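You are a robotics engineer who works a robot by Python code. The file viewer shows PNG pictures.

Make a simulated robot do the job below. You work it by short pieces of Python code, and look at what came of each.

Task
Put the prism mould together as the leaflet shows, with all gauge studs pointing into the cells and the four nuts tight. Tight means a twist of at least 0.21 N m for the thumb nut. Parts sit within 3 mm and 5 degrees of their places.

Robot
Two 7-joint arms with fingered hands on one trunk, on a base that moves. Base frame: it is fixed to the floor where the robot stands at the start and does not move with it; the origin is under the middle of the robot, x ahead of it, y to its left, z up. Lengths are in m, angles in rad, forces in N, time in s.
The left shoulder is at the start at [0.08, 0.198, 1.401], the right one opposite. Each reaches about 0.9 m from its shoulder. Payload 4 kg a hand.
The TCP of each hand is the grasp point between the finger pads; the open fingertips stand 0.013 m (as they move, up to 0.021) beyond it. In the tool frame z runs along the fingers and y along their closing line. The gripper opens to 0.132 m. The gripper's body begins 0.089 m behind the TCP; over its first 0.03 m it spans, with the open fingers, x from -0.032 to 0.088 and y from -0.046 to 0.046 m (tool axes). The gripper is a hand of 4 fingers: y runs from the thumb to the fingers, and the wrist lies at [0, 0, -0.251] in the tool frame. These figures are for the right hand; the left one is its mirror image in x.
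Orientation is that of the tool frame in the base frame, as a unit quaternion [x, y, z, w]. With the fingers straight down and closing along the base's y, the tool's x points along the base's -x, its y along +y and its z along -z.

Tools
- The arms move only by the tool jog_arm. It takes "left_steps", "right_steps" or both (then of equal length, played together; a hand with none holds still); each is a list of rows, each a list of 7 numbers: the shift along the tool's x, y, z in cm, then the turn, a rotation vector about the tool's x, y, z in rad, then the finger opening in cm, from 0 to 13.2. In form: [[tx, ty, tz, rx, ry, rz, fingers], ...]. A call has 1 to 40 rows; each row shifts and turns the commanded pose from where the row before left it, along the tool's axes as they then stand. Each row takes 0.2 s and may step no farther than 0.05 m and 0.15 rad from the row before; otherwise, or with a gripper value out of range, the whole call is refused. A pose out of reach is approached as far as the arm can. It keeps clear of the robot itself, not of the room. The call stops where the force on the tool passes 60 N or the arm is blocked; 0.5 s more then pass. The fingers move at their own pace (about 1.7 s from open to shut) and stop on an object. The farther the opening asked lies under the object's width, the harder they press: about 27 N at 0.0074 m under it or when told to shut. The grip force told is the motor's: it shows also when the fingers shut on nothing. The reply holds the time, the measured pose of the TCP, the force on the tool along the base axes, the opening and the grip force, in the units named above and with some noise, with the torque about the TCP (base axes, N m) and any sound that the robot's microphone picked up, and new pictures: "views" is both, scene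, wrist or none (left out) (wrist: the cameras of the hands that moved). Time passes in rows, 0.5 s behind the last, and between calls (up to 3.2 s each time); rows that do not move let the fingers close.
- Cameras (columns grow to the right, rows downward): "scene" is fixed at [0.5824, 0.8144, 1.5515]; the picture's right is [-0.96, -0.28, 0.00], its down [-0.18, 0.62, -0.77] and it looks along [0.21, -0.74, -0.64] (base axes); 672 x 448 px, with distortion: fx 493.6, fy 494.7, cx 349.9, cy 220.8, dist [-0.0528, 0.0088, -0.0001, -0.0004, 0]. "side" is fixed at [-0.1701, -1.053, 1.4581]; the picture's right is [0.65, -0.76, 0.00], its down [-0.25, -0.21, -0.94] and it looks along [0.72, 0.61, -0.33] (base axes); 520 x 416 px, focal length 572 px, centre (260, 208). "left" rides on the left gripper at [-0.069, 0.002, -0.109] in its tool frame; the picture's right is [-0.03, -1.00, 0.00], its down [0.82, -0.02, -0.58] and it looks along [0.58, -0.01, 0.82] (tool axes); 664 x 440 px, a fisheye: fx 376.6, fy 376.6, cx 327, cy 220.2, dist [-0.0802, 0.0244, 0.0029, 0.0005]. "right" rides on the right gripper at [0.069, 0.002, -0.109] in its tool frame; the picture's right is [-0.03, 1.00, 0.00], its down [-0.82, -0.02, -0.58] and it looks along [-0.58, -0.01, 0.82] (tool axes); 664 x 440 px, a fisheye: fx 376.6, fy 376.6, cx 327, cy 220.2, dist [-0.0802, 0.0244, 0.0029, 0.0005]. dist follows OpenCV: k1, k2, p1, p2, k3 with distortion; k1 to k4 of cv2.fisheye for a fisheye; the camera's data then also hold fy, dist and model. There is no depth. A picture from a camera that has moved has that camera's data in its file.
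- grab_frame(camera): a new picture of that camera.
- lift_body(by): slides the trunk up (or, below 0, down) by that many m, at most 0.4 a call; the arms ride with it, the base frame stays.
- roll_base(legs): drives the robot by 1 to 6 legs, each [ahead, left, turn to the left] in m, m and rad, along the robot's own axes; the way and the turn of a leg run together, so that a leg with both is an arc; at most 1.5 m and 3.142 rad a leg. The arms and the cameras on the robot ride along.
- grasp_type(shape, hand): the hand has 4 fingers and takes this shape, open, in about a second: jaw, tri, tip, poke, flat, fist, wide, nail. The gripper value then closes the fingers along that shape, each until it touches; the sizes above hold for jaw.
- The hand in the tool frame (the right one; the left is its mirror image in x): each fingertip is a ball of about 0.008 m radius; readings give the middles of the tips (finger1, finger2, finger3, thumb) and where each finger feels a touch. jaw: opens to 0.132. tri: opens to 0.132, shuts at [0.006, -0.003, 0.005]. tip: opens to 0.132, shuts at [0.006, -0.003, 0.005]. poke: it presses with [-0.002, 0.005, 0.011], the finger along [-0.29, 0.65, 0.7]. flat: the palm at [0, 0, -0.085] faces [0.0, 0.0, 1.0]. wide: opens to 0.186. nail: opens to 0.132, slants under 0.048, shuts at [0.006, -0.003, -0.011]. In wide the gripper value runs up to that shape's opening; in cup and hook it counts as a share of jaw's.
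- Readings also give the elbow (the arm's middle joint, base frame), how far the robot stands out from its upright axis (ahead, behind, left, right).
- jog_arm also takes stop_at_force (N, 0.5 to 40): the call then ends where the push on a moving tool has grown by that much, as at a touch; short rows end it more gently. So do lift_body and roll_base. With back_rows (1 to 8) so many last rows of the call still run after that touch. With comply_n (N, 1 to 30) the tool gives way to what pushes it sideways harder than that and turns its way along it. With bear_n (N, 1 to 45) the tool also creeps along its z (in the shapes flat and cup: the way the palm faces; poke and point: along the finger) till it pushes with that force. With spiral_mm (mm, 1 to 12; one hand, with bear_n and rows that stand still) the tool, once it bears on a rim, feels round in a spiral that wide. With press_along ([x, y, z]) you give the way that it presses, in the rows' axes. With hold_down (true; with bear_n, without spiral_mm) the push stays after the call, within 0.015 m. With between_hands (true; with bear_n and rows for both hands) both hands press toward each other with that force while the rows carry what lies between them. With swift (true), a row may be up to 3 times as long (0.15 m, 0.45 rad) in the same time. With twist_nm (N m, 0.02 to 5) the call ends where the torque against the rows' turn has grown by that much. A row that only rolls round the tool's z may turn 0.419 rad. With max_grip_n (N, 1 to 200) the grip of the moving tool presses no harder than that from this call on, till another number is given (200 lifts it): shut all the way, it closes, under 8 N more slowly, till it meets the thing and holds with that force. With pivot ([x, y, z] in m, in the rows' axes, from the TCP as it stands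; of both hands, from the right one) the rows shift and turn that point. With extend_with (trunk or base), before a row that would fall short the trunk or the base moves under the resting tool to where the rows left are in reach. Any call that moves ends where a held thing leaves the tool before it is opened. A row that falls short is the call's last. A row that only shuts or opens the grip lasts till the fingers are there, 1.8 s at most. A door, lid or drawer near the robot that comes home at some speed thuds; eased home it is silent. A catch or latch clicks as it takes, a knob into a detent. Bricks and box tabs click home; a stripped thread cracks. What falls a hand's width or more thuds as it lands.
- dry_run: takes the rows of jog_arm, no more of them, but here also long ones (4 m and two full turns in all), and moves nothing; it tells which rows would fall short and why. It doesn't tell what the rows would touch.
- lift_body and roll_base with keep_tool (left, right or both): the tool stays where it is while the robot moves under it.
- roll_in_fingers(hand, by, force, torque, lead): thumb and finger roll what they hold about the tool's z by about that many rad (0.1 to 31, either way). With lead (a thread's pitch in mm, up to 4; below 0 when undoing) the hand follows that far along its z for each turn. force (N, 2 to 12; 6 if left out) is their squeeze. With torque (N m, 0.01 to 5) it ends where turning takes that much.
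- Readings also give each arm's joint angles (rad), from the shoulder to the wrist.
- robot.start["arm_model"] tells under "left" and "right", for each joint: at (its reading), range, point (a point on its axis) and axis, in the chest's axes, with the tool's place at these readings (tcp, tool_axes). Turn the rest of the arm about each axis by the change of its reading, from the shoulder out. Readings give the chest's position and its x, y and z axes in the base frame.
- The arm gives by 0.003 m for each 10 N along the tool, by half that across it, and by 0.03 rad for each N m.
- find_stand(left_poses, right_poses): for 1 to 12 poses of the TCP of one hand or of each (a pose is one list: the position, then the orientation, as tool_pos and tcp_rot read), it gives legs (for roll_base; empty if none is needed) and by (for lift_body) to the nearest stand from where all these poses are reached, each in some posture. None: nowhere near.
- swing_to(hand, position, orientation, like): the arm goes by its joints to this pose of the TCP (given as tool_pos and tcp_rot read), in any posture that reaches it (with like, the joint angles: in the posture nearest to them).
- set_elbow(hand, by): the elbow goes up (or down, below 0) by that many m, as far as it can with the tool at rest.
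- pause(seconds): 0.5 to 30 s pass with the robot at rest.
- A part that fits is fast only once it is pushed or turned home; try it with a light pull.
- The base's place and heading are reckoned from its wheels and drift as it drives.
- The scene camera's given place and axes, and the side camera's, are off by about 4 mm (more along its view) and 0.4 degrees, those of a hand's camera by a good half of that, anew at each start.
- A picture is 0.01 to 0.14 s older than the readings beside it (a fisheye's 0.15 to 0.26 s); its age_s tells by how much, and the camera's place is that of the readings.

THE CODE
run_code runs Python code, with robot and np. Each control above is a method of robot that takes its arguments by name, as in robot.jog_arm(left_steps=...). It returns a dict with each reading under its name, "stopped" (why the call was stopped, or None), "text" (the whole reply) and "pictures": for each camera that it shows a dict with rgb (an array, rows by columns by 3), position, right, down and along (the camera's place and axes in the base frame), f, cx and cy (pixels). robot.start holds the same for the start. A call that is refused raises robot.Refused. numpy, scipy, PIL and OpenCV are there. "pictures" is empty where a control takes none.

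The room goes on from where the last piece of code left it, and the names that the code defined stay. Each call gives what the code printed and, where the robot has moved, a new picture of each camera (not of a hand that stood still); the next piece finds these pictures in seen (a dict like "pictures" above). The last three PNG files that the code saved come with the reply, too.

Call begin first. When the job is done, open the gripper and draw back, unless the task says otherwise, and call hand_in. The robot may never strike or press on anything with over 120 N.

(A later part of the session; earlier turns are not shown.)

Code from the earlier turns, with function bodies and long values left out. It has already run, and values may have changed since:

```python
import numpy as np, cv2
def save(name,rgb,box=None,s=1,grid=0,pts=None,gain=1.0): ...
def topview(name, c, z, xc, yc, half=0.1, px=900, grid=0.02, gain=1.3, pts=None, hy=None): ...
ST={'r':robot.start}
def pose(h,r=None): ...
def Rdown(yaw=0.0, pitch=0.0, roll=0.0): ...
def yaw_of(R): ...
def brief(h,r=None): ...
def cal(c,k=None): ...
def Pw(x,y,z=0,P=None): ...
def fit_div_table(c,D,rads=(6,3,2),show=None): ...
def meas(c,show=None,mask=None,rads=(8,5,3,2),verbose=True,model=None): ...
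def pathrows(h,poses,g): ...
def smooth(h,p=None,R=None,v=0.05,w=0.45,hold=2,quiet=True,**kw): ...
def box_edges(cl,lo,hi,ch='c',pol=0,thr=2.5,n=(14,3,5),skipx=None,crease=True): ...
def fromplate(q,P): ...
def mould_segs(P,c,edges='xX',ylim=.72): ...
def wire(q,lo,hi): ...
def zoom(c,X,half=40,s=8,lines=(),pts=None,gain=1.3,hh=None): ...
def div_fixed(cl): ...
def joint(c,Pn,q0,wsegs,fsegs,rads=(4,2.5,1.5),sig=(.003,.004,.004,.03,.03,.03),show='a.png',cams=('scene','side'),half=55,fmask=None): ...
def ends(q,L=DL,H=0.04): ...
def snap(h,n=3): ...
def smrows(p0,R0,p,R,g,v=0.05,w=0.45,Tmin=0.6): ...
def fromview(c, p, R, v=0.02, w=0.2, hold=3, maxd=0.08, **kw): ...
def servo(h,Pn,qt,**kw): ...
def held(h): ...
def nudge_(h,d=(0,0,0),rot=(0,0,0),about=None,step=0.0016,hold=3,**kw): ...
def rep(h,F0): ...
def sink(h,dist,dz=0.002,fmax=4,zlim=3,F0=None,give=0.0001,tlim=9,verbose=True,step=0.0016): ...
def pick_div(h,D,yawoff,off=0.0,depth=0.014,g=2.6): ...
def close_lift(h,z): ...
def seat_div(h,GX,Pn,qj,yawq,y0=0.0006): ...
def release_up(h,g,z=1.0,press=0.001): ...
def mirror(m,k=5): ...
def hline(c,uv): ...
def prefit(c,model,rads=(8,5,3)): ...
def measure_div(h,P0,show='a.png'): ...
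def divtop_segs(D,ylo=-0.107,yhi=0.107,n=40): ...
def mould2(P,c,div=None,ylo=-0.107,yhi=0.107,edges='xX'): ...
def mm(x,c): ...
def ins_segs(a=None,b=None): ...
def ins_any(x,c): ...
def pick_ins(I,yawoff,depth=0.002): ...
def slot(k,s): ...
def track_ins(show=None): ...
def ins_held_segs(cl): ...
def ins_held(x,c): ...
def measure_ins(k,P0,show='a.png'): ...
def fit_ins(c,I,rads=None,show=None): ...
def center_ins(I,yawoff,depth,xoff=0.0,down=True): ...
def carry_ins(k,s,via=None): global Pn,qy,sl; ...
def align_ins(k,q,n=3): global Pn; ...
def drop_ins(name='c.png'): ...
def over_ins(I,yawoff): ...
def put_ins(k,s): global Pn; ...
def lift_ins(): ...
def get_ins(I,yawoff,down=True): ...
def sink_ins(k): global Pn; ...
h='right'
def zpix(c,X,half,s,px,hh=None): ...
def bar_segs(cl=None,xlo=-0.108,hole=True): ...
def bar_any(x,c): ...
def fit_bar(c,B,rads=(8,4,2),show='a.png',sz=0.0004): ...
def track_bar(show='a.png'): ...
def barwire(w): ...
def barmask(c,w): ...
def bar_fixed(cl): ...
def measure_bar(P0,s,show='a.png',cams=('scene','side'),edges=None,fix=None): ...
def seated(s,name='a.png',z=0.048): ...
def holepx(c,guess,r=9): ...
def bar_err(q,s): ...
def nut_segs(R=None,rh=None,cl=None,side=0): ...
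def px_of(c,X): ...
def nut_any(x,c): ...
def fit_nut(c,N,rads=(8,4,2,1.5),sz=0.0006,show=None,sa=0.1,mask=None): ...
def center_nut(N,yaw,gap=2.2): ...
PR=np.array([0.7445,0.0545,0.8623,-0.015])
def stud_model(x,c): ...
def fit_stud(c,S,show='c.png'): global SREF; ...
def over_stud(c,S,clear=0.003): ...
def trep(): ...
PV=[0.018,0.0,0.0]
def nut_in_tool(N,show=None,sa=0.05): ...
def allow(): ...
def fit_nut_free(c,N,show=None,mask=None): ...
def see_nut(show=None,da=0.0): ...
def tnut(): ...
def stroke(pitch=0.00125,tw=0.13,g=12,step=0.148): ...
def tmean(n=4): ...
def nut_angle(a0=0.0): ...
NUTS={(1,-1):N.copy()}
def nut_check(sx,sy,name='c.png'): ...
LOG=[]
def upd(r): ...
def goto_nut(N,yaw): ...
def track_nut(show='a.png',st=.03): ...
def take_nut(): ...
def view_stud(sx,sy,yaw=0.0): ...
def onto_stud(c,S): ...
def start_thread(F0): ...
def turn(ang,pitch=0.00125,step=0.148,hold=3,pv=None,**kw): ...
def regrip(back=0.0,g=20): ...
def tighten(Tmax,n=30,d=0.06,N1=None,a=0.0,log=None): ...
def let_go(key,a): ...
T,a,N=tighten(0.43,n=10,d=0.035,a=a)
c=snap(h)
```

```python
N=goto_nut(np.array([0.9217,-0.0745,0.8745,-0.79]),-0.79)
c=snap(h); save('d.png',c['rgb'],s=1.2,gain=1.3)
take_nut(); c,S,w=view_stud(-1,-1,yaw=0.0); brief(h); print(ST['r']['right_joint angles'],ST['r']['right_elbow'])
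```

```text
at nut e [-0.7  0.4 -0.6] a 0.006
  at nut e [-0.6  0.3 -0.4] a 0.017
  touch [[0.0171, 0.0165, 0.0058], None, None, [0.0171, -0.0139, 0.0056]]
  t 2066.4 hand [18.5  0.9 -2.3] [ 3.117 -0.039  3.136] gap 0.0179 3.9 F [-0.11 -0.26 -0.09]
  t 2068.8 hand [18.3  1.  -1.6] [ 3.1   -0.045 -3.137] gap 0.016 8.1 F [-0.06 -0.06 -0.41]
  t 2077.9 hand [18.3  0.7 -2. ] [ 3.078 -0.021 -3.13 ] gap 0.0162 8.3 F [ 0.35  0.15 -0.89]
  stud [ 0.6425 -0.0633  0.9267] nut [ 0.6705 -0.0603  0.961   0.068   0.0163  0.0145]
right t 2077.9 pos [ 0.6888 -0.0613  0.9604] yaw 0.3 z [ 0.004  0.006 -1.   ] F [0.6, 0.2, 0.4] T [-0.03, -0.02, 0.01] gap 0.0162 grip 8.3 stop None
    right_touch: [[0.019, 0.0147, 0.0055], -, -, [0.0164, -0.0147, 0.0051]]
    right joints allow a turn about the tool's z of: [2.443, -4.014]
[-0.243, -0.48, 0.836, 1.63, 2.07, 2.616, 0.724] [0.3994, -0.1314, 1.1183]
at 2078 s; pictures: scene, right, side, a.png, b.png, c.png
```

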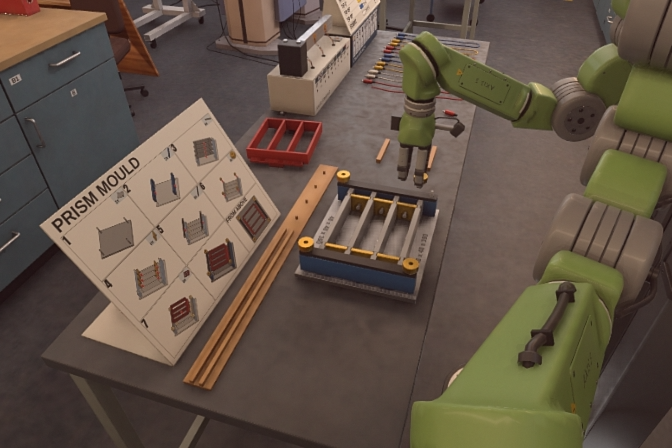

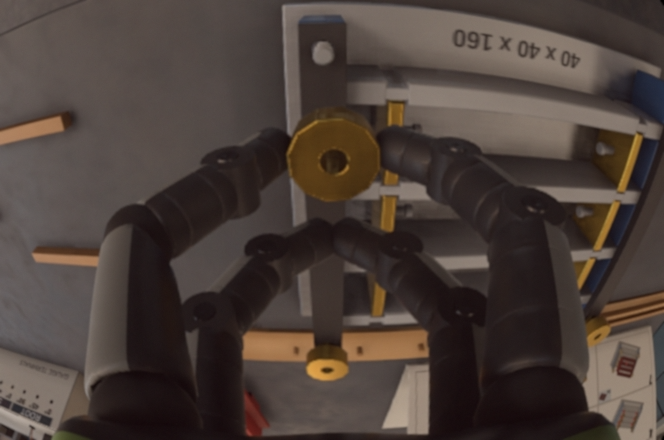

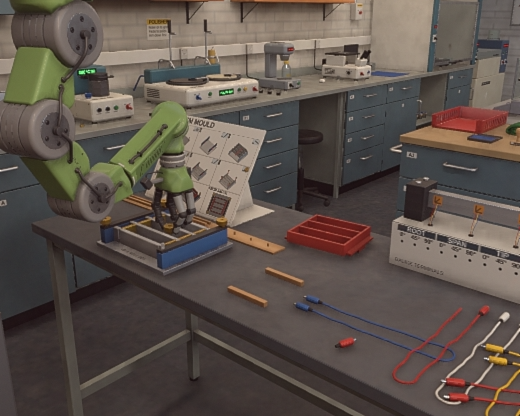

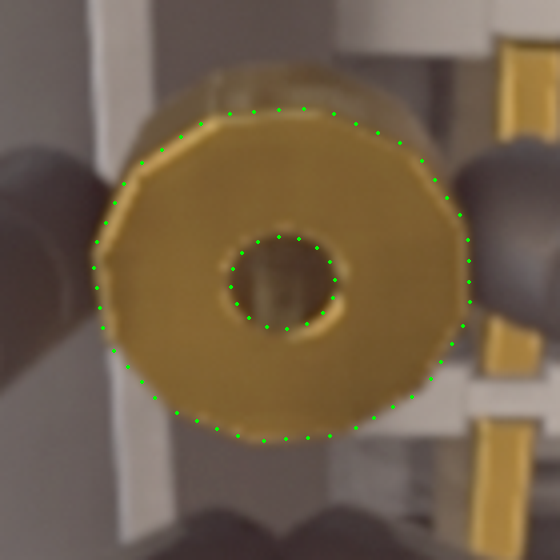

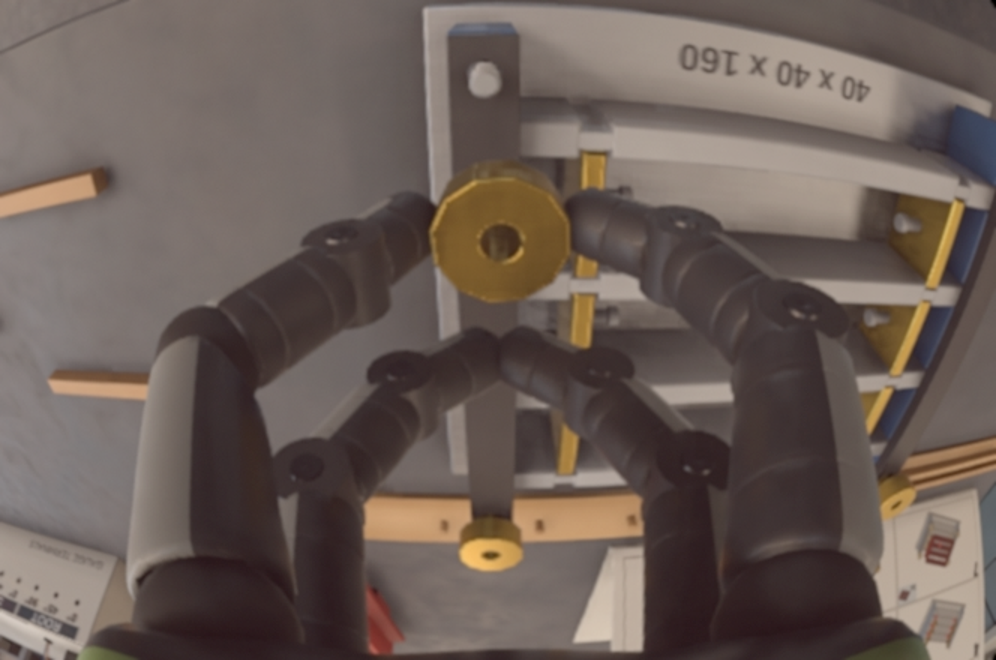

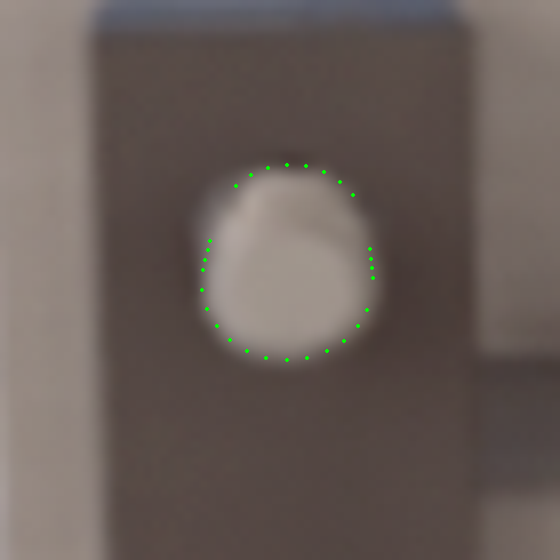

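```python
HP=np.array([0.0181,0.0007,-0.0012])
st,F0=onto_stud(c,S); c,w=track_nut(); print(w)
assert w[2]<0.939
start_thread(F0); brief(h); print(ST['r']['right_joint angles'],ST['r']['right_elbow'])
print(robot.dry_run(right_steps=[[0,0,0,0,0,-0.4,3.9]]*13)['text'])
```

```text
[ 0.6585 -0.0624  0.948 ] F [-0.1 -0.3 -0.2] T [-0.01, 0.01, -0.01] 
   [ 0.6589 -0.063   0.9477] F [-0.   0.2 -0.1] T [0.02, -0.01, 0.02] 
   [ 0.6589 -0.0652  0.9471] F [-0.1  0.3  0.1] T [0.05, -0.03, 0.0] 
   [ 0.6602 -0.0632  0.9449] F [ 0.1 -0.3  0.1] T [0.02, -0.02, 0.02] 
   [ 0.6586 -0.0637  0.9426] F [-0.1  0.2  0. ] T [0.04, -0.02, 0.03] 
   [ 0.6598 -0.0642  0.941 ] F [ 0.2 -0.4 -0.2] T [0.01, 0.0, 0.02] 
   [ 0.6603 -0.0641  0.9412] F [-0.1  0.5 -0.1] T [-0.01, 0.0, -0.02] 
   [ 0.66   -0.0645  0.9387] F [ 0.6 -0.  -0. ] T [0.0, 0.02, -0.02] 
   [ 0.661  -0.0637  0.938 ] F [-0.1  0.2 -0.1] T [-0.01, -0.03, -0.01] 
   [ 0.6609 -0.0636  0.9366] F [ 0.2  0.5 -0. ] T [0.02, -0.03, -0.05] 
end
  t 2091.3 hand [18.   0.4 -1.9] [ 3.065  0.006 -3.121] gap 0.0162 8.0 F [ 0.26  0.48 -0.72]
[ 0.6423 -0.0625  0.937   0.0837 -0.0015  0.0214]
   [ 0.6606 -0.0638  0.9362] F [0.9 1.3 0.7] T [0.02, -0.05, -0.01] 
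   [ 0.6599 -0.0618  0.9336] F [1.  0.2 0.8] T [0.02, -0.01, 0.0] 
   [ 0.6597 -0.062   0.9334] F [1.7 1.1 1.2] T [0.02, 0.01, -0.02] 
   [ 0.6601 -0.0625  0.9335] F [0.5 1.2 3.5] T [-0.01, 0.07, -0.04] 
force
   [ 0.6362 -0.0789  0.932 ] yaw -1.97 Ftool [ 2.   1.2 -1.1] T [0.01, 0.04, 0.02] gap 0.0157 7.7  []
right t 2102.4 pos [ 0.6348 -0.0787  0.9301] yaw -112.6 z [ 0.003 -0.001 -1.   ] F [-0.1, -0.9, 0.0] T [0.01, 0.02, 0.02] gap 0.0389 grip 0.1 stop None
    right joints allow a turn about the tool's z of: [0.349, -6.109]
[-0.223, -0.394, 0.326, 2.059, 2.046, 2.639, 2.653] [0.3464, -0.1465, 1.0904]
every row is in reach
right fingertips at the last pose, as now bent (base frame): [[0.656, -0.105, 0.926], [0.62, -0.108, 0.926], [0.615, -0.054, 0.926], [0.651, -0.05, 0.926]]
at 2102 s; pictures: scene, right, side, a.png
```

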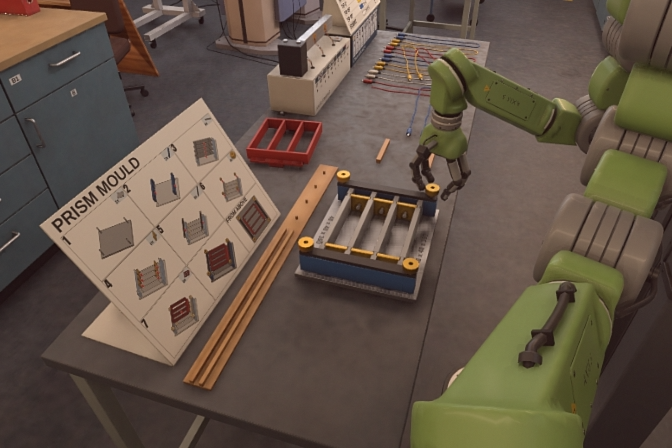

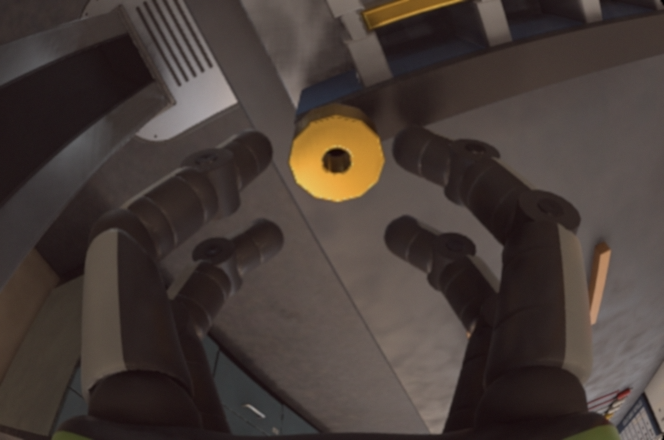

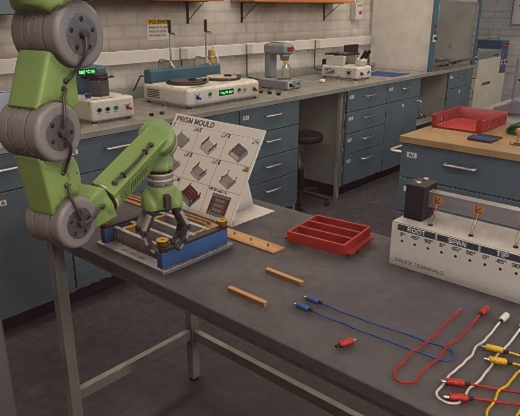

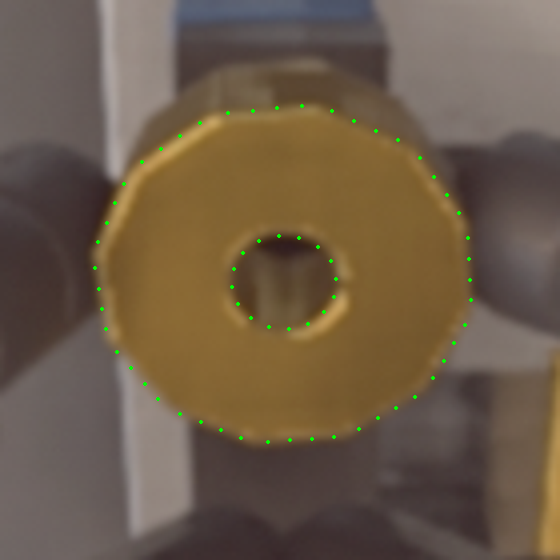

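```python
nudge_(h,[0,0,0.003],hold=2); c,N,e,a=see_nut(); print(N,e,a)
nudge_(h,[0,0,0.03],step=0.005,hold=1)
r=upd(robot.roll_base(legs=[[-0.07,0,0]],keep_tool='right')); print(r['robot x, y, heading'],r['stopped']); brief(h)
N=goto_nut(N,N[3])
for i in range(6):
    done=stroke(step=0.148 if i<4 else 0.12)
    if done: break
c=snap(h); save('a.png',c['rgb'],s=1.5,gain=1.3); print(done,allow())
if done:
    a,N,e=nut_angle(); print('T %.3f'%tmean(),a,N,e)
```

```text
[ 0.6434 -0.0635  0.9322 -2.2283] [-0.0003  0.0012  0.0004] 0.26173354538330357
[0.2371, 0.0624, -0.007] None
right t 2107.7 pos [ 0.6356 -0.0799  0.9635] yaw -112.6 z [ 0.002  0.001 -1.   ] F [0.6, 0.0, 0.1] T [0.0, -0.02, 0.0] gap 0.0389 grip 0.1 stop None
  at nut e [ 0.1 -0.5 -0.3] a 0.011
 start e [ 0.1 -0.5 -0.3] a 0.01 top 0.9328 back 5.77
 wound e [ 0.2 -0.1 -1.1] a -0.00 top 0.9339 [5.934, -0.524]
   [ 0.6365 -0.0802  0.9331] yaw -1.93 Ftool [1.3 0.3 0.4] T [-0.03, 0.02, 0.0] gap 0.0154 11.8  []
   fw 5.48 turned 5.47 Tnut 0.01
 start e [-0.1  0.   2.1] a 0.07 top 0.9323 back 5.31
 wound e [ 0.1 -0.3  1.5] a 0.02 top 0.9327 [5.76, -0.698]
   [ 0.6339 -0.0786  0.9318] yaw -2.08 Ftool [ 0.6 -1.2 -0.2] T [0.01, 0.06, 0.06] gap 0.0146 11.8  []
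   fw 5.46 turned 5.45 Tnut 0.04
 start e [-0.5 -0.7  1.6] a -0.01 top 0.9316 back 5.75
 wound e [-0.5 -0.4  0.7] a 0.00 top 0.9321 [5.934, -0.349]
   [ 0.6396 -0.08    0.9319] yaw -1.81 Ftool [ 1.5 -1.8 -0.2] T [-0.03, 0.03, 0.06] gap 0.0161 12.4  []
   fw 5.48 turned 5.48 Tnut 0.03
 start e [ 0.1 -0.4  1.5] a 0.09 top 0.9301 back 5.33
 wound e [-0.9  0.   1.5] a -0.01 top 0.9312 [5.76, -0.524]
   [ 0.6358 -0.0819  0.9305] yaw -1.94 Ftool [-0.9  0.7  0.3] T [-0.01, 0.01, 0.02] gap 0.0145 12.1  []
   fw 5.46 turned 5.46 Tnut 0.03
 start e [0.3 0.6 1.6] a -0.04 top 0.9291 back 5.19
 wound e [ 0.9 -0.5  0.8] a 0.01 top 0.9310 [5.585, -0.873]
   [ 0.66   -0.0613  0.9292] yaw -0.02 Ftool [0.4 1.3 0.1] T [-0.03, 0.0, 0.13] gap 0.0151 11.6 stopped in row 28 (right hand): the torque grew by the amount asked; the commanded pose is []
   fw 4.44 turned 3.27 Tnut 0.15
True [2.269, -4.014]
T 0.083 -0.10387455901296139 [ 0.6418 -0.0632  0.93   -0.1218] [ 0.0002 -0.0006 -0.0008]
at 2218 s; pictures: scene, right, left, side, a.png
```

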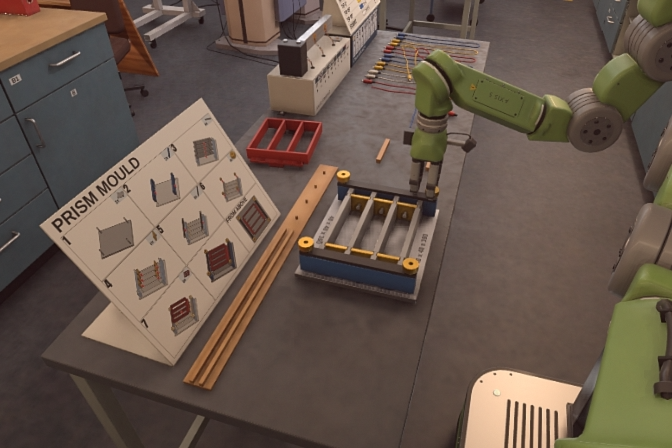

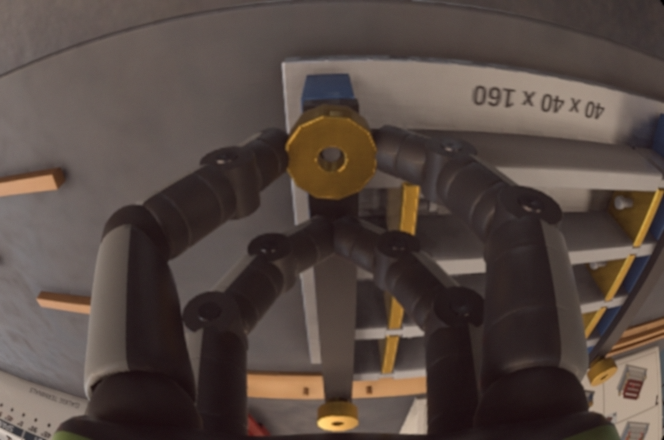

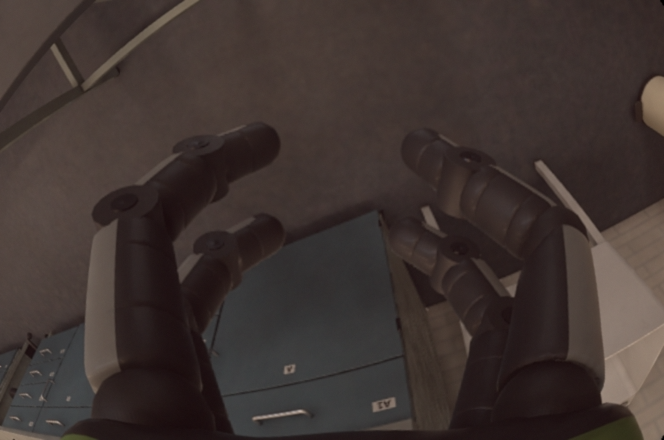

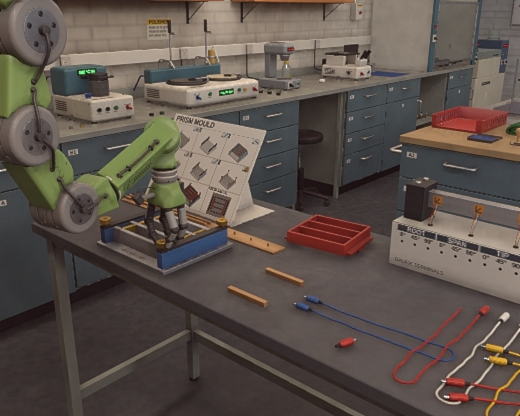

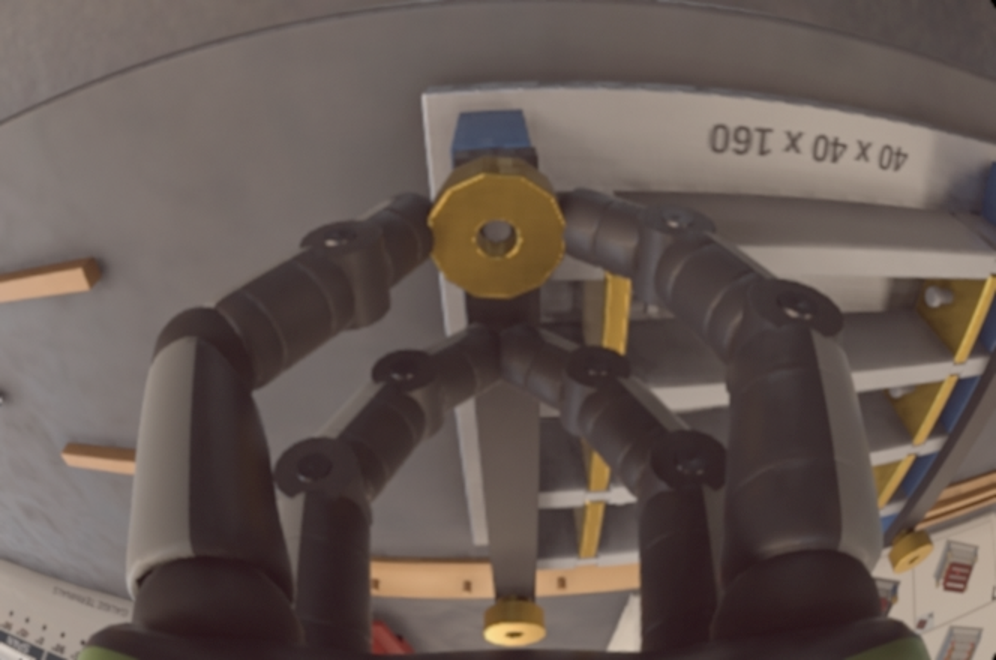

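```python
N1,a=regrip(back=1.05)
T,a,N=tighten(0.39,n=34,d=0.07,a=a); print(N)
```

```text
regrip e [-0.2 -0.6 -0.4] a 0.003 [ 0.6414 -0.0626  0.9307  0.9237] [3.142, -3.142]
  turn 0.070 T0 0.08 T 0.073 a 0.063 nut moved 0.010 top 0.9309 grip 19.6 [-1.1 -0.1 -0.3]
  turn 0.140 T0 0.17 T 0.171 a 0.128 nut moved 0.015 top 0.9298 grip 20.0 [-0.8 -0.6  0.1]
  turn 0.210 T0 0.18 T 0.180 a 0.147 nut moved 0.066 top 0.9316 grip 19.9 [-1.5  1.3  0.4]
  turn 0.280 T0 0.19 T 0.198 a 0.148 nut moved 0.135 top 0.9306 grip 20.0 [-1.4  0.9 -0.3]
  turn 0.350 T0 0.23 T 0.200 a 0.156 nut moved 0.197 top 0.9292 grip 19.9 [-1.3  0.7 -0.3]
  turn 0.420 T0 0.20 T 0.206 a 0.169 nut moved 0.254 top 0.9310 grip 19.5 [-1.2  1.3  0. ]
  turn 0.490 T0 0.26 T 0.239 a 0.183 nut moved 0.310 top 0.9310 grip 20.1 [-1.3  1.1  0. ]
  turn 0.560 T0 0.22 T 0.230 a 0.177 nut moved 0.386 top 0.9304 grip 20.0 [-1.5  2.6 -0.1]
  turn 0.630 T0 0.26 T 0.264 a 0.202 nut moved 0.430 top 0.9310 grip 19.7 [-1.3  1.7  0.2]
[ 0.6423 -0.0625  0.931   0.5023]
at 2254 s; pictures: scene, right, side
```

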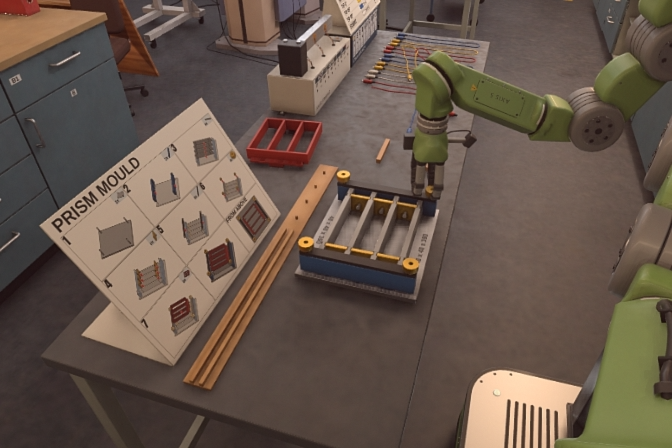

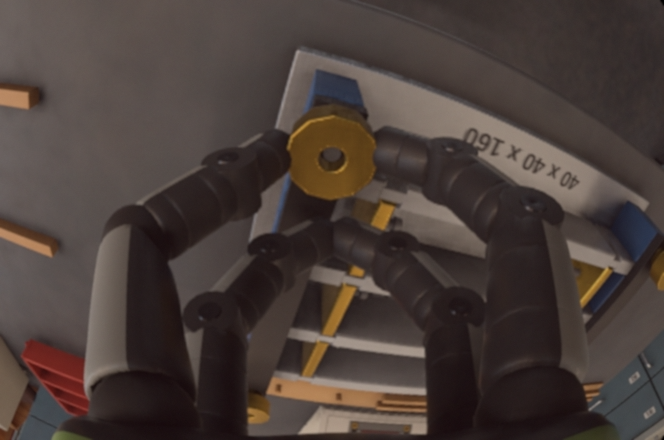

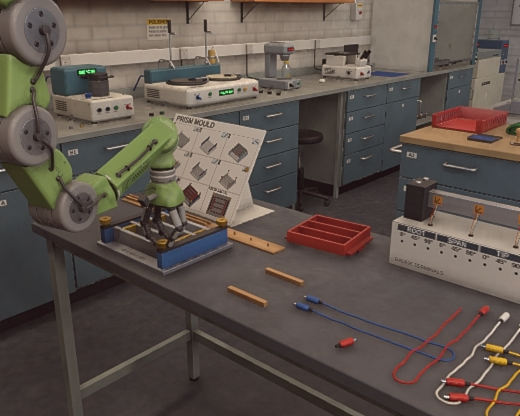

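```python
turn(-0.07,pitch=0,step=0.03,hold=1)
N1,a=regrip(back=0.52); upd(robot.pause(seconds=1.0)); print(ST['r']['right_finger_force'],ST['r']['right_touch'])
T,a,N=tighten(0.39,n=30,d=0.05,a=a); print(N)
```

```text
regrip e [-0.1  0.  -1. ] a -0.001 [ 0.6424 -0.0629  0.9301  1.0346] [3.316, -2.967]
19.6 [[0.018, 0.0162, 0.0035], None, None, [0.0193, -0.0132, 0.0049]]
  turn 0.050 T0 0.20 T 0.152 a 0.045 nut moved 0.004 top 0.9303 grip 20.2 [ 0.5 -0.9 -0.2]
  turn 0.100 T0 0.26 T 0.245 a 0.086 nut moved 0.013 top 0.9300 grip 20.4 [ 0.  -0.2 -0.4]
  turn 0.150 T0 0.31 T 0.293 a 0.093 nut moved 0.056 top 0.9306 grip 19.9 [ 0.6 -3.  -0.1]
  turn 0.185 T0 0.29 T 0.277 a 0.065 nut moved 0.118 top 0.9299 grip 20.1 [ 1.1 -1.1  0.2]
  turn 0.220 T0 0.32 T 0.306 a 0.072 nut moved 0.147 top 0.9311 grip 20.0 [-0.3 -0.2  0.1]
  turn 0.255 T0 0.26 T 0.264 a 0.098 nut moved 0.156 top 0.9306 grip 19.8 [-1.4 -1.4 -0.2]
  turn 0.305 T0 0.31 T 0.325 a 0.097 nut moved 0.207 top 0.9301 grip 20.1 [ 0.  -2.4  0.1]
  turn 0.340 T0 0.30 T 0.333 a 0.095 nut moved 0.244 top 0.9297 grip 20.2 [-0.2 -3.2  0.3]
  turn 0.375 T0 0.34 T 0.332 a 0.095 nut moved 0.278 top 0.9301 grip 20.1 [ 0.3 -3.2  0.1]
  turn 0.410 T0 0.32 T 0.337 a 0.098 nut moved 0.311 top 0.9298 grip 20.0 [-0.5 -0.7  0. ]
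  turn 0.445 T0 0.32 T 0.333 a 0.103 nut moved 0.341 top 0.9297 grip 20.0 [ 2.4 -1.9 -0. ]
  turn 0.480 T0 0.35 T 0.357 a 0.110 nut moved 0.368 top 0.9301 grip 20.6 [ 0.2 -3.1 -0.1]
  turn 0.515 T0 0.36 T 0.358 a 0.116 nut moved 0.398 top 0.9311 grip 20.5 [-0.6 -1.1 -0. ]
  turn 0.550 T0 0.37 T 0.383 a 0.120 nut moved 0.429 top 0.9301 grip 20.2 [-0.1 -1.3 -0.1]
  turn 0.585 T0 0.39 T 0.394 a 0.124 nut moved 0.460 top 0.9300 grip 19.8 [-1.2 -0.4 -0.2]
[ 0.6425 -0.0618  0.93    0.5873]
at 2309 s; pictures: scene, right, side
```

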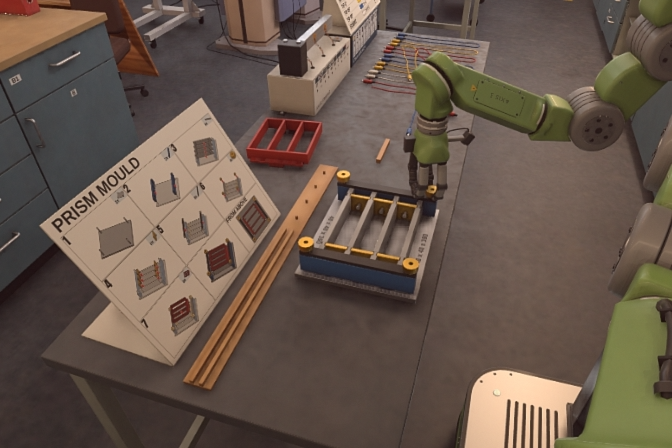

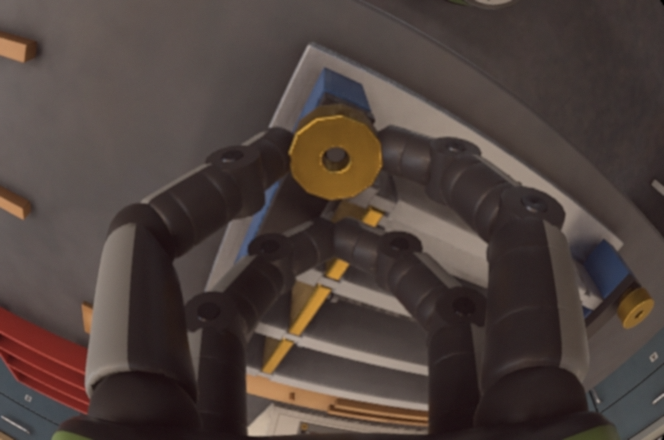

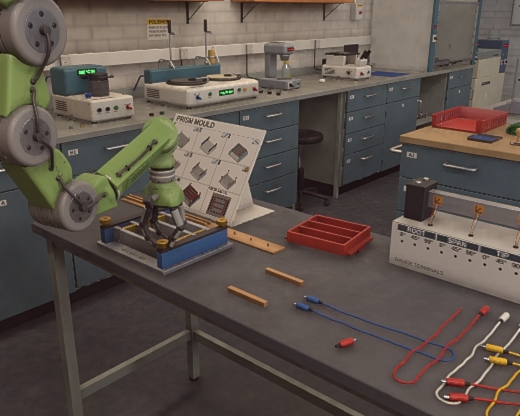

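```python
T,a,N=tighten(0.415,n=5,d=0.035,a=a); print(N)
turn(-0.05,pitch=0,step=0.03,hold=1); let_go((-1,-1),a-0.05); print(LOG)
nut_check(-1,-1)
```

```text
turn 0.035 T0 0.40 T 0.381 a 0.131 nut moved 0.028 top 0.9302 grip 20.1 [ 0.5 -2.7  0. ]
  turn 0.070 T0 0.42 T 0.382 a 0.138 nut moved 0.056 top 0.9316 grip 19.9 [-0.4 -3.  -0.1]
  turn 0.105 T0 0.41 T 0.379 a 0.143 nut moved 0.086 top 0.9293 grip 19.7 [-0.4 -3.1 -0.2]
  turn 0.140 T0 0.42 T 0.414 a 0.149 nut moved 0.115 top 0.9307 grip 20.4 [-0.9 -0.3  0.2]
  turn 0.175 T0 0.44 T 0.440 a 0.152 nut moved 0.147 top 0.9295 grip 20.1 [-1.  -1.2  0.2]
[ 0.6423 -0.0632  0.9295  0.442 ]
  released [ 0.642  -0.0619  0.9311  0.4545] angle change 0.013
[]
at 2333 s; pictures: scene, right, side, c.png
```

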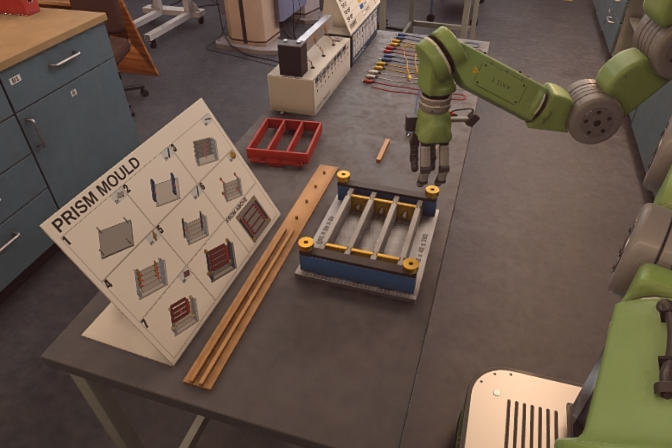

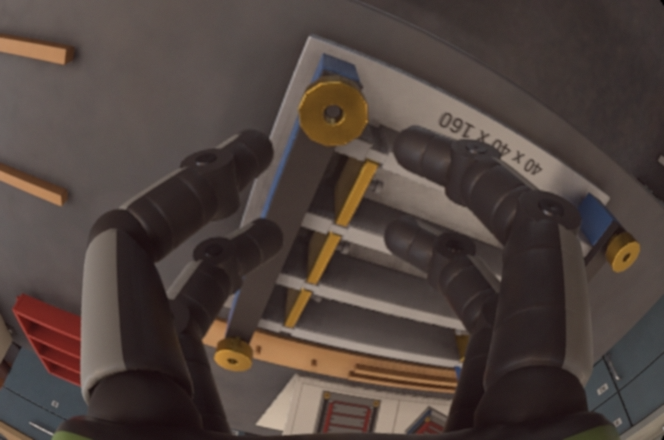

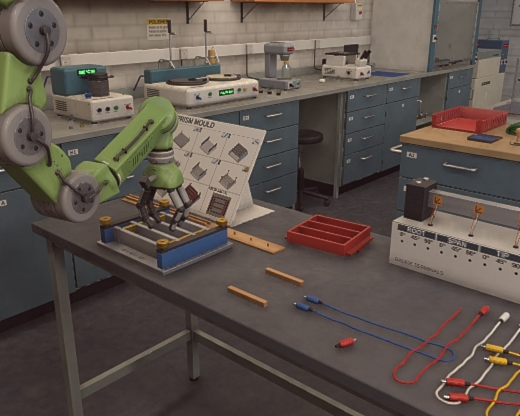

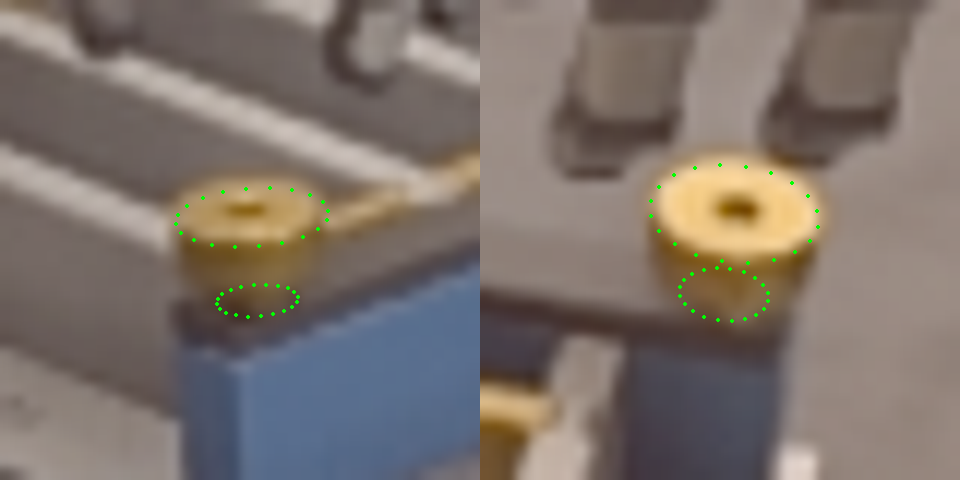

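```python
N=NUTS[(-1,1)].copy(); N[2]=0.930; N[3]+=np.pi/3
smooth(h,np.r_[N[:2],0.975]-Rdown(N[3]).apply(PV),Rdown(N[3]),v=0.1,hold=0)
N=goto_nut(N,N[3]); N1,a=regrip(); upd(robot.pause(seconds=1.0)); print('angle vs left at',(N1[3]-NUTS[(-1,1)][3]+np.pi/12)%(np.pi/6)-np.pi/12)
T,a,N=tighten(0.41,n=14,d=0.035,a=a); print(N)
```

```text
at nut e [ 0.1  0.2 -0.1] a 0.010
  regrip e [ 0.1  0.2 -0.1] a 0.010 [0.6437 0.1744 0.9283 1.5819] [2.967, -3.142]
angle vs left at 0.011198020259408359
  turn 0.035 T0 0.06 T 0.021 a 0.040 nut moved 0.005 top 0.9292 grip 19.8 [-1.3  1.3 -1.9]
  turn 0.070 T0 0.12 T 0.062 a 0.077 nut moved 0.004 top 0.9292 grip 20.1 [-1.9  1.4 -2.5]
  turn 0.105 T0 0.12 T 0.127 a 0.128 nut moved -0.012 top 0.9292 grip 19.7 [-1.2  0.6 -3.2]
  turn 0.140 T0 0.18 T 0.166 a 0.147 nut moved 0.003 top 0.9295 grip 19.7 [-0.6  0.6 -3. ]
  turn 0.175 T0 0.22 T 0.214 a 0.157 nut moved 0.028 top 0.9299 grip 20.2 [-1.6  0.5 -2.3]
  turn 0.210 T0 0.30 T 0.278 a 0.211 nut moved 0.010 top 0.9301 grip 19.8 [-3.2  0.3 -0.5]
[0.644  0.1736 0.9301 1.5788]
at 2363 s; pictures: scene, right, side
```

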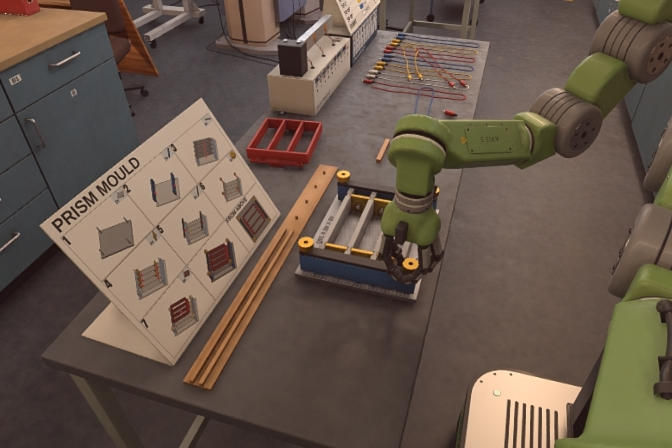

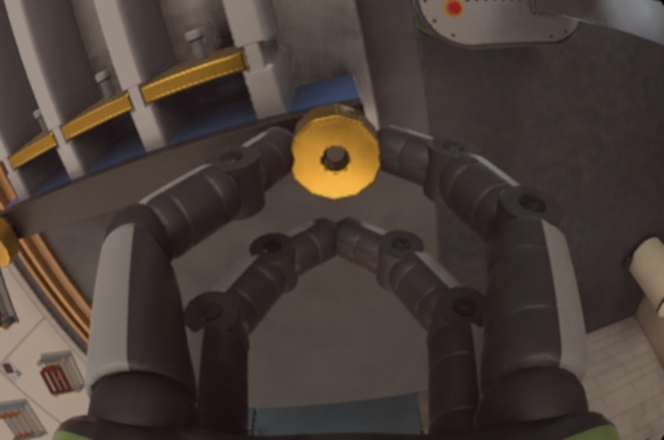

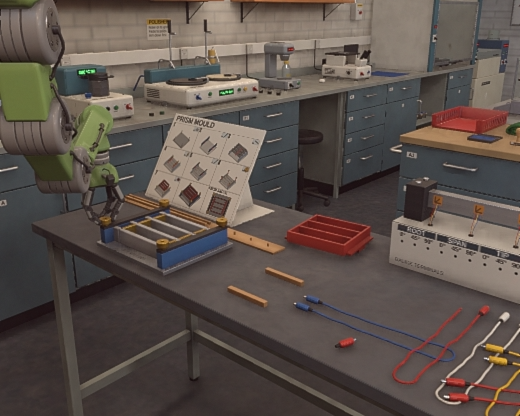

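```python
turn(-0.15,pitch=0,step=0.03,hold=1)
N1,a=regrip(g=22); upd(robot.pause(seconds=1.0)); print(ST['r']['right_touch'],ST['r']['right_fingertips'])
T,a,N=tighten(0.41,n=14,d=0.035,a=a); print(N)
```

```text
regrip e [-0.9  0.3  0.7] a 0.003 [0.6438 0.1731 0.9287 1.5839] [3.142, -3.142]
[[0.019, 0.0152, 0.0033], None, None, [0.0185, -0.0129, 0.0041]] [[0.0179, 0.0182, 0.0043], [-0.0184, 0.004, 0.0046], [-0.018, -0.0044, 0.0047], [0.0193, -0.0183, 0.0045]]
  turn 0.035 T0 0.07 T 0.009 a 0.032 nut moved 0.005 top 0.9280 grip 22.2 [ 0.5  0.6 -0.2]
  turn 0.070 T0 0.09 T 0.084 a 0.061 nut moved 0.011 top 0.9290 grip 22.0 [ 0.2  0.9 -0.2]
  turn 0.105 T0 0.15 T 0.146 a 0.106 nut moved 0.001 top 0.9291 grip 21.9 [-0.5  0.3 -0.3]
  turn 0.140 T0 0.21 T 0.176 a 0.123 nut moved 0.020 top 0.9286 grip 22.1 [-0.3 -0.2  0.2]
  turn 0.175 T0 0.26 T 0.240 a 0.156 nut moved 0.022 top 0.9290 grip 22.0 [ 0.3  0.5 -0.1]
  turn 0.210 T0 0.32 T 0.277 a 0.189 nut moved 0.023 top 0.9290 grip 22.5 [-0.3  0.3  0.4]
  turn 0.245 T0 0.33 T 0.323 a 0.218 nut moved 0.030 top 0.9295 grip 22.5 [-0.9 -0.1  0.3]
[0.6451 0.1737 0.9295 1.5628]
at 2392 s; pictures: scene, side
```

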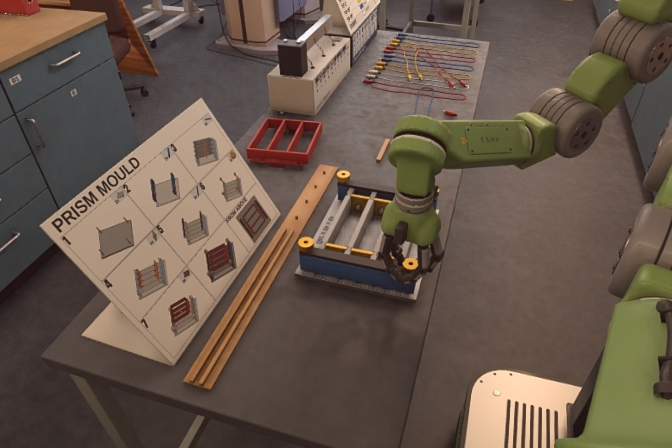

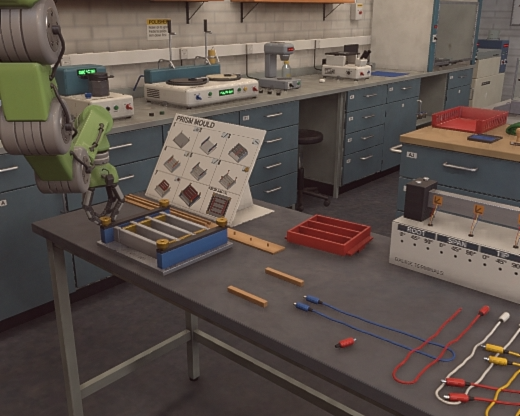

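```python
def nut_abs(N):
    c=snap('right'); N=fit_nut(c,N,rads=(4,2,1.5),sz=0.002,sa=0.1); return N
Nr=N.copy()
for i in range(5):
    r=turn(0.035,step=0.03,hold=1); t0=tnut(); T=tmean(4); N=nut_abs(N)
    print('T0 %.2f T %.3f'%(t0,T),'nut moved %.3f'%(Nr[3]-N[3]),'a %.3f'%(N[3]-yaw_of(pose(h)[1])),ST['r']['right_touch'])
    if T>0.41: break
```

```text
T0 0.31 T 0.309 nut moved -0.010 a 0.260 [[0.018, 0.0137, 0.0041], None, None, [0.0191, -0.0144, 0.0043]]
T0 0.38 T 0.369 nut moved -0.011 a 0.297 [[0.0178, 0.0145, 0.0036], None, None, [0.0196, -0.0141, 0.0042]]
T0 0.39 T 0.418 nut moved -0.001 a 0.317 [[0.018, 0.015, 0.0035], None, None, [0.0193, -0.0135, 0.004]]
at 2402 s; pictures: scene, right, side
```

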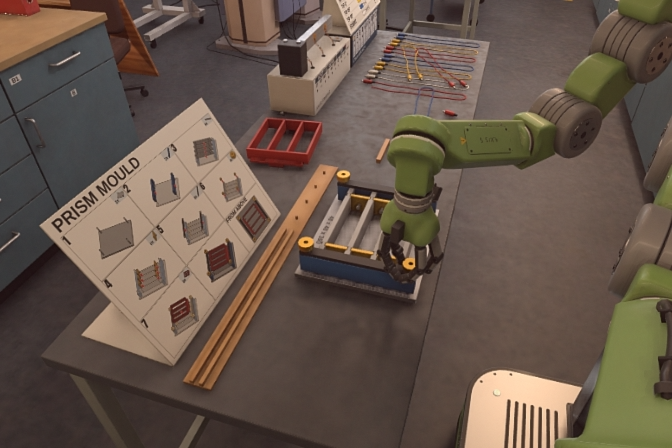

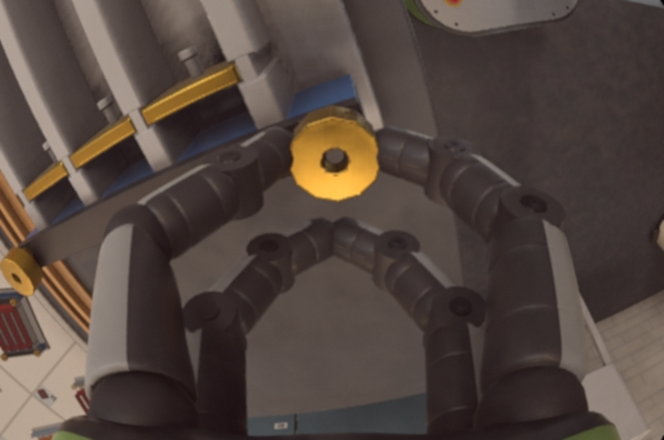

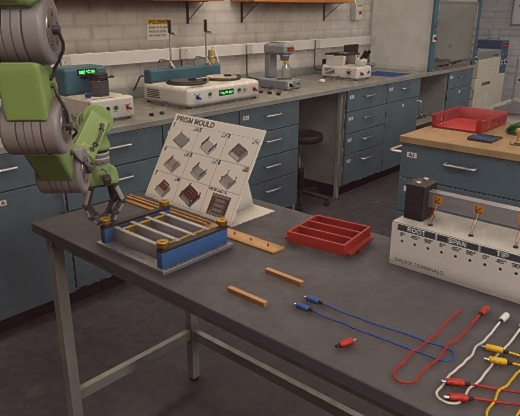

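```python
turn(-0.18,pitch=0,step=0.03,hold=1); let_go((-1,1),0.13)
N=NUTS[(1,-1)].copy(); N[2]=0.930; N[3]+=np.pi/6
smooth(h,np.r_[N[:2],0.975]-Rdown(N[3]).apply(PV),Rdown(N[3]),v=0.1,hold=0)
N=goto_nut(N,N[3]); N1,a=regrip(g=22); upd(robot.pause(seconds=1.0)); print('angle vs left at',(N1[3]-NUTS[(1,-1)][3]+np.pi/12)%(np.pi/6)-np.pi/12)
def probe(N,d,n,stopT=0.42,stopmove=None,ns=4):
    Nr=nut_abs(N); N=Nr.copy(); out=[]
    for i in range(n):
        r=turn(d,step=0.03,hold=1); t0=tnut(); T=tmean(ns); N=nut_abs(N); a=(N[3]-yaw_of(pose('right')[1])+np.pi)%(2*np.pi)-np.pi
        print('  T0 %.2f T %.3f'%(t0,T),'nut moved %.3f'%(Nr[3]-N[3]),'a %.3f'%a,'grip',ST['r']['right_finger_force']); out.append((Nr[3]-N[3],T,t0))
        if abs(T)>stopT or (stopmove and abs(Nr[3]-N[3])>stopmove) or abs(a)>0.36: break
    return N,a,np.array(out)
N,a,o=probe(N1,0.035,14,stopT=0.40)
```

```text
released [0.6444 0.1744 0.9293 1.5674] angle change -0.004
  at nut e [-0.2 -0.1  0.8] a 0.084
  at nut e [-0.3 -0.4 -0.8] a 0.005
  regrip e [0.2 0.2 0.7] a 0.011 [ 0.8417 -0.0648  0.9293  1.6106] [3.491, -2.443]
angle vs left at 0.09270397224888743
  T0 0.06 T -0.014 nut moved -0.004 a 0.045 grip 22.3
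  T0 0.05 T -0.010 nut moved 0.003 a 0.072 grip 22.0
  T0 -0.00 T 0.002 nut moved -0.004 a 0.111 grip 21.6
  T0 0.01 T 0.009 nut moved -0.004 a 0.144 grip 22.0
  T0 0.07 T 0.101 nut moved 0.001 a 0.178 grip 22.0
  T0 0.09 T 0.090 nut moved 0.004 a 0.211 grip 21.9
  T0 0.14 T 0.125 nut moved 0.003 a 0.248 grip 21.7
  T0 0.10 T 0.146 nut moved 0.010 a 0.274 grip 21.7
  T0 0.14 T 0.167 nut moved 0.004 a 0.311 grip 22.1
  T0 0.23 T 0.200 nut moved 0.008 a 0.341 grip 21.8
  T0 0.24 T 0.196 nut moved 0.009 a 0.376 grip 22.1
at 2457 s; pictures: scene, right, side
```

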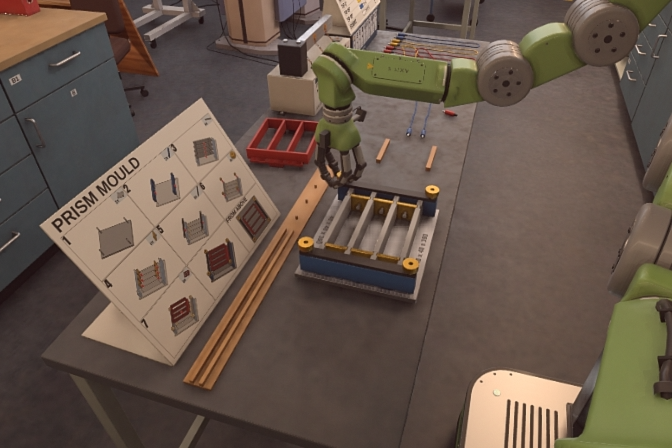

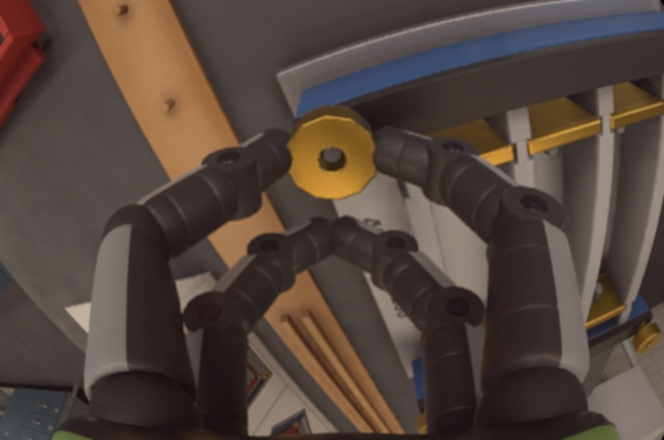

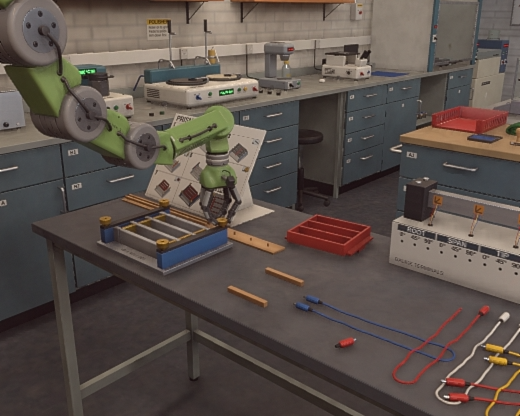

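```python
def probe(N,d,n,stopT=0.42,stopmove=None,ns=4,amax=0.75):
    Nr=nut_abs(N); N=Nr.copy(); out=[]
    for i in range(n):
        r=turn(d,step=0.03,hold=1); t0=tnut(); T=tmean(ns); N=nut_abs(N); a=(N[3]-yaw_of(pose('right')[1])+np.pi)%(2*np.pi)-np.pi
        print('  T0 %.2f T %.3f'%(t0,T),'nut moved %.3f'%(Nr[3]-N[3]),'a %.3f'%a,'grip',ST['r']['right_finger_force'],'gap',ST['r']['right_finger_gap']); out.append((Nr[3]-N[3],T,t0))
        if abs(T)>stopT or (stopmove and abs(Nr[3]-N[3])>stopmove) or abs(a)>amax: break
    return N,a,np.array(out)
N,a,o=probe(N,0.035,14,stopT=0.40)
```

```text
T0 0.22 T 0.246 nut moved 0.008 a 0.404 grip 21.8 gap 0.0158
  T0 0.25 T 0.270 nut moved 0.011 a 0.435 grip 21.5 gap 0.0157
  T0 0.28 T 0.303 nut moved 0.014 a 0.464 grip 22.0 gap 0.0157
  T0 0.34 T 0.308 nut moved 0.010 a 0.504 grip 22.4 gap 0.0157
  T0 0.38 T 0.351 nut moved 0.010 a 0.537 grip 22.2 gap 0.0156
  T0 0.38 T 0.374 nut moved 0.027 a 0.549 grip 22.1 gap 0.0161
  T0 0.29 T 0.328 nut moved 0.056 a 0.560 grip 22.6 gap 0.0156
  T0 0.36 T 0.369 nut moved 0.066 a 0.588 grip 22.0 gap 0.0161
  T0 0.38 T 0.402 nut moved 0.092 a 0.589 grip 22.0 gap 0.0162
at 2485 s; pictures: scene, right, side
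```

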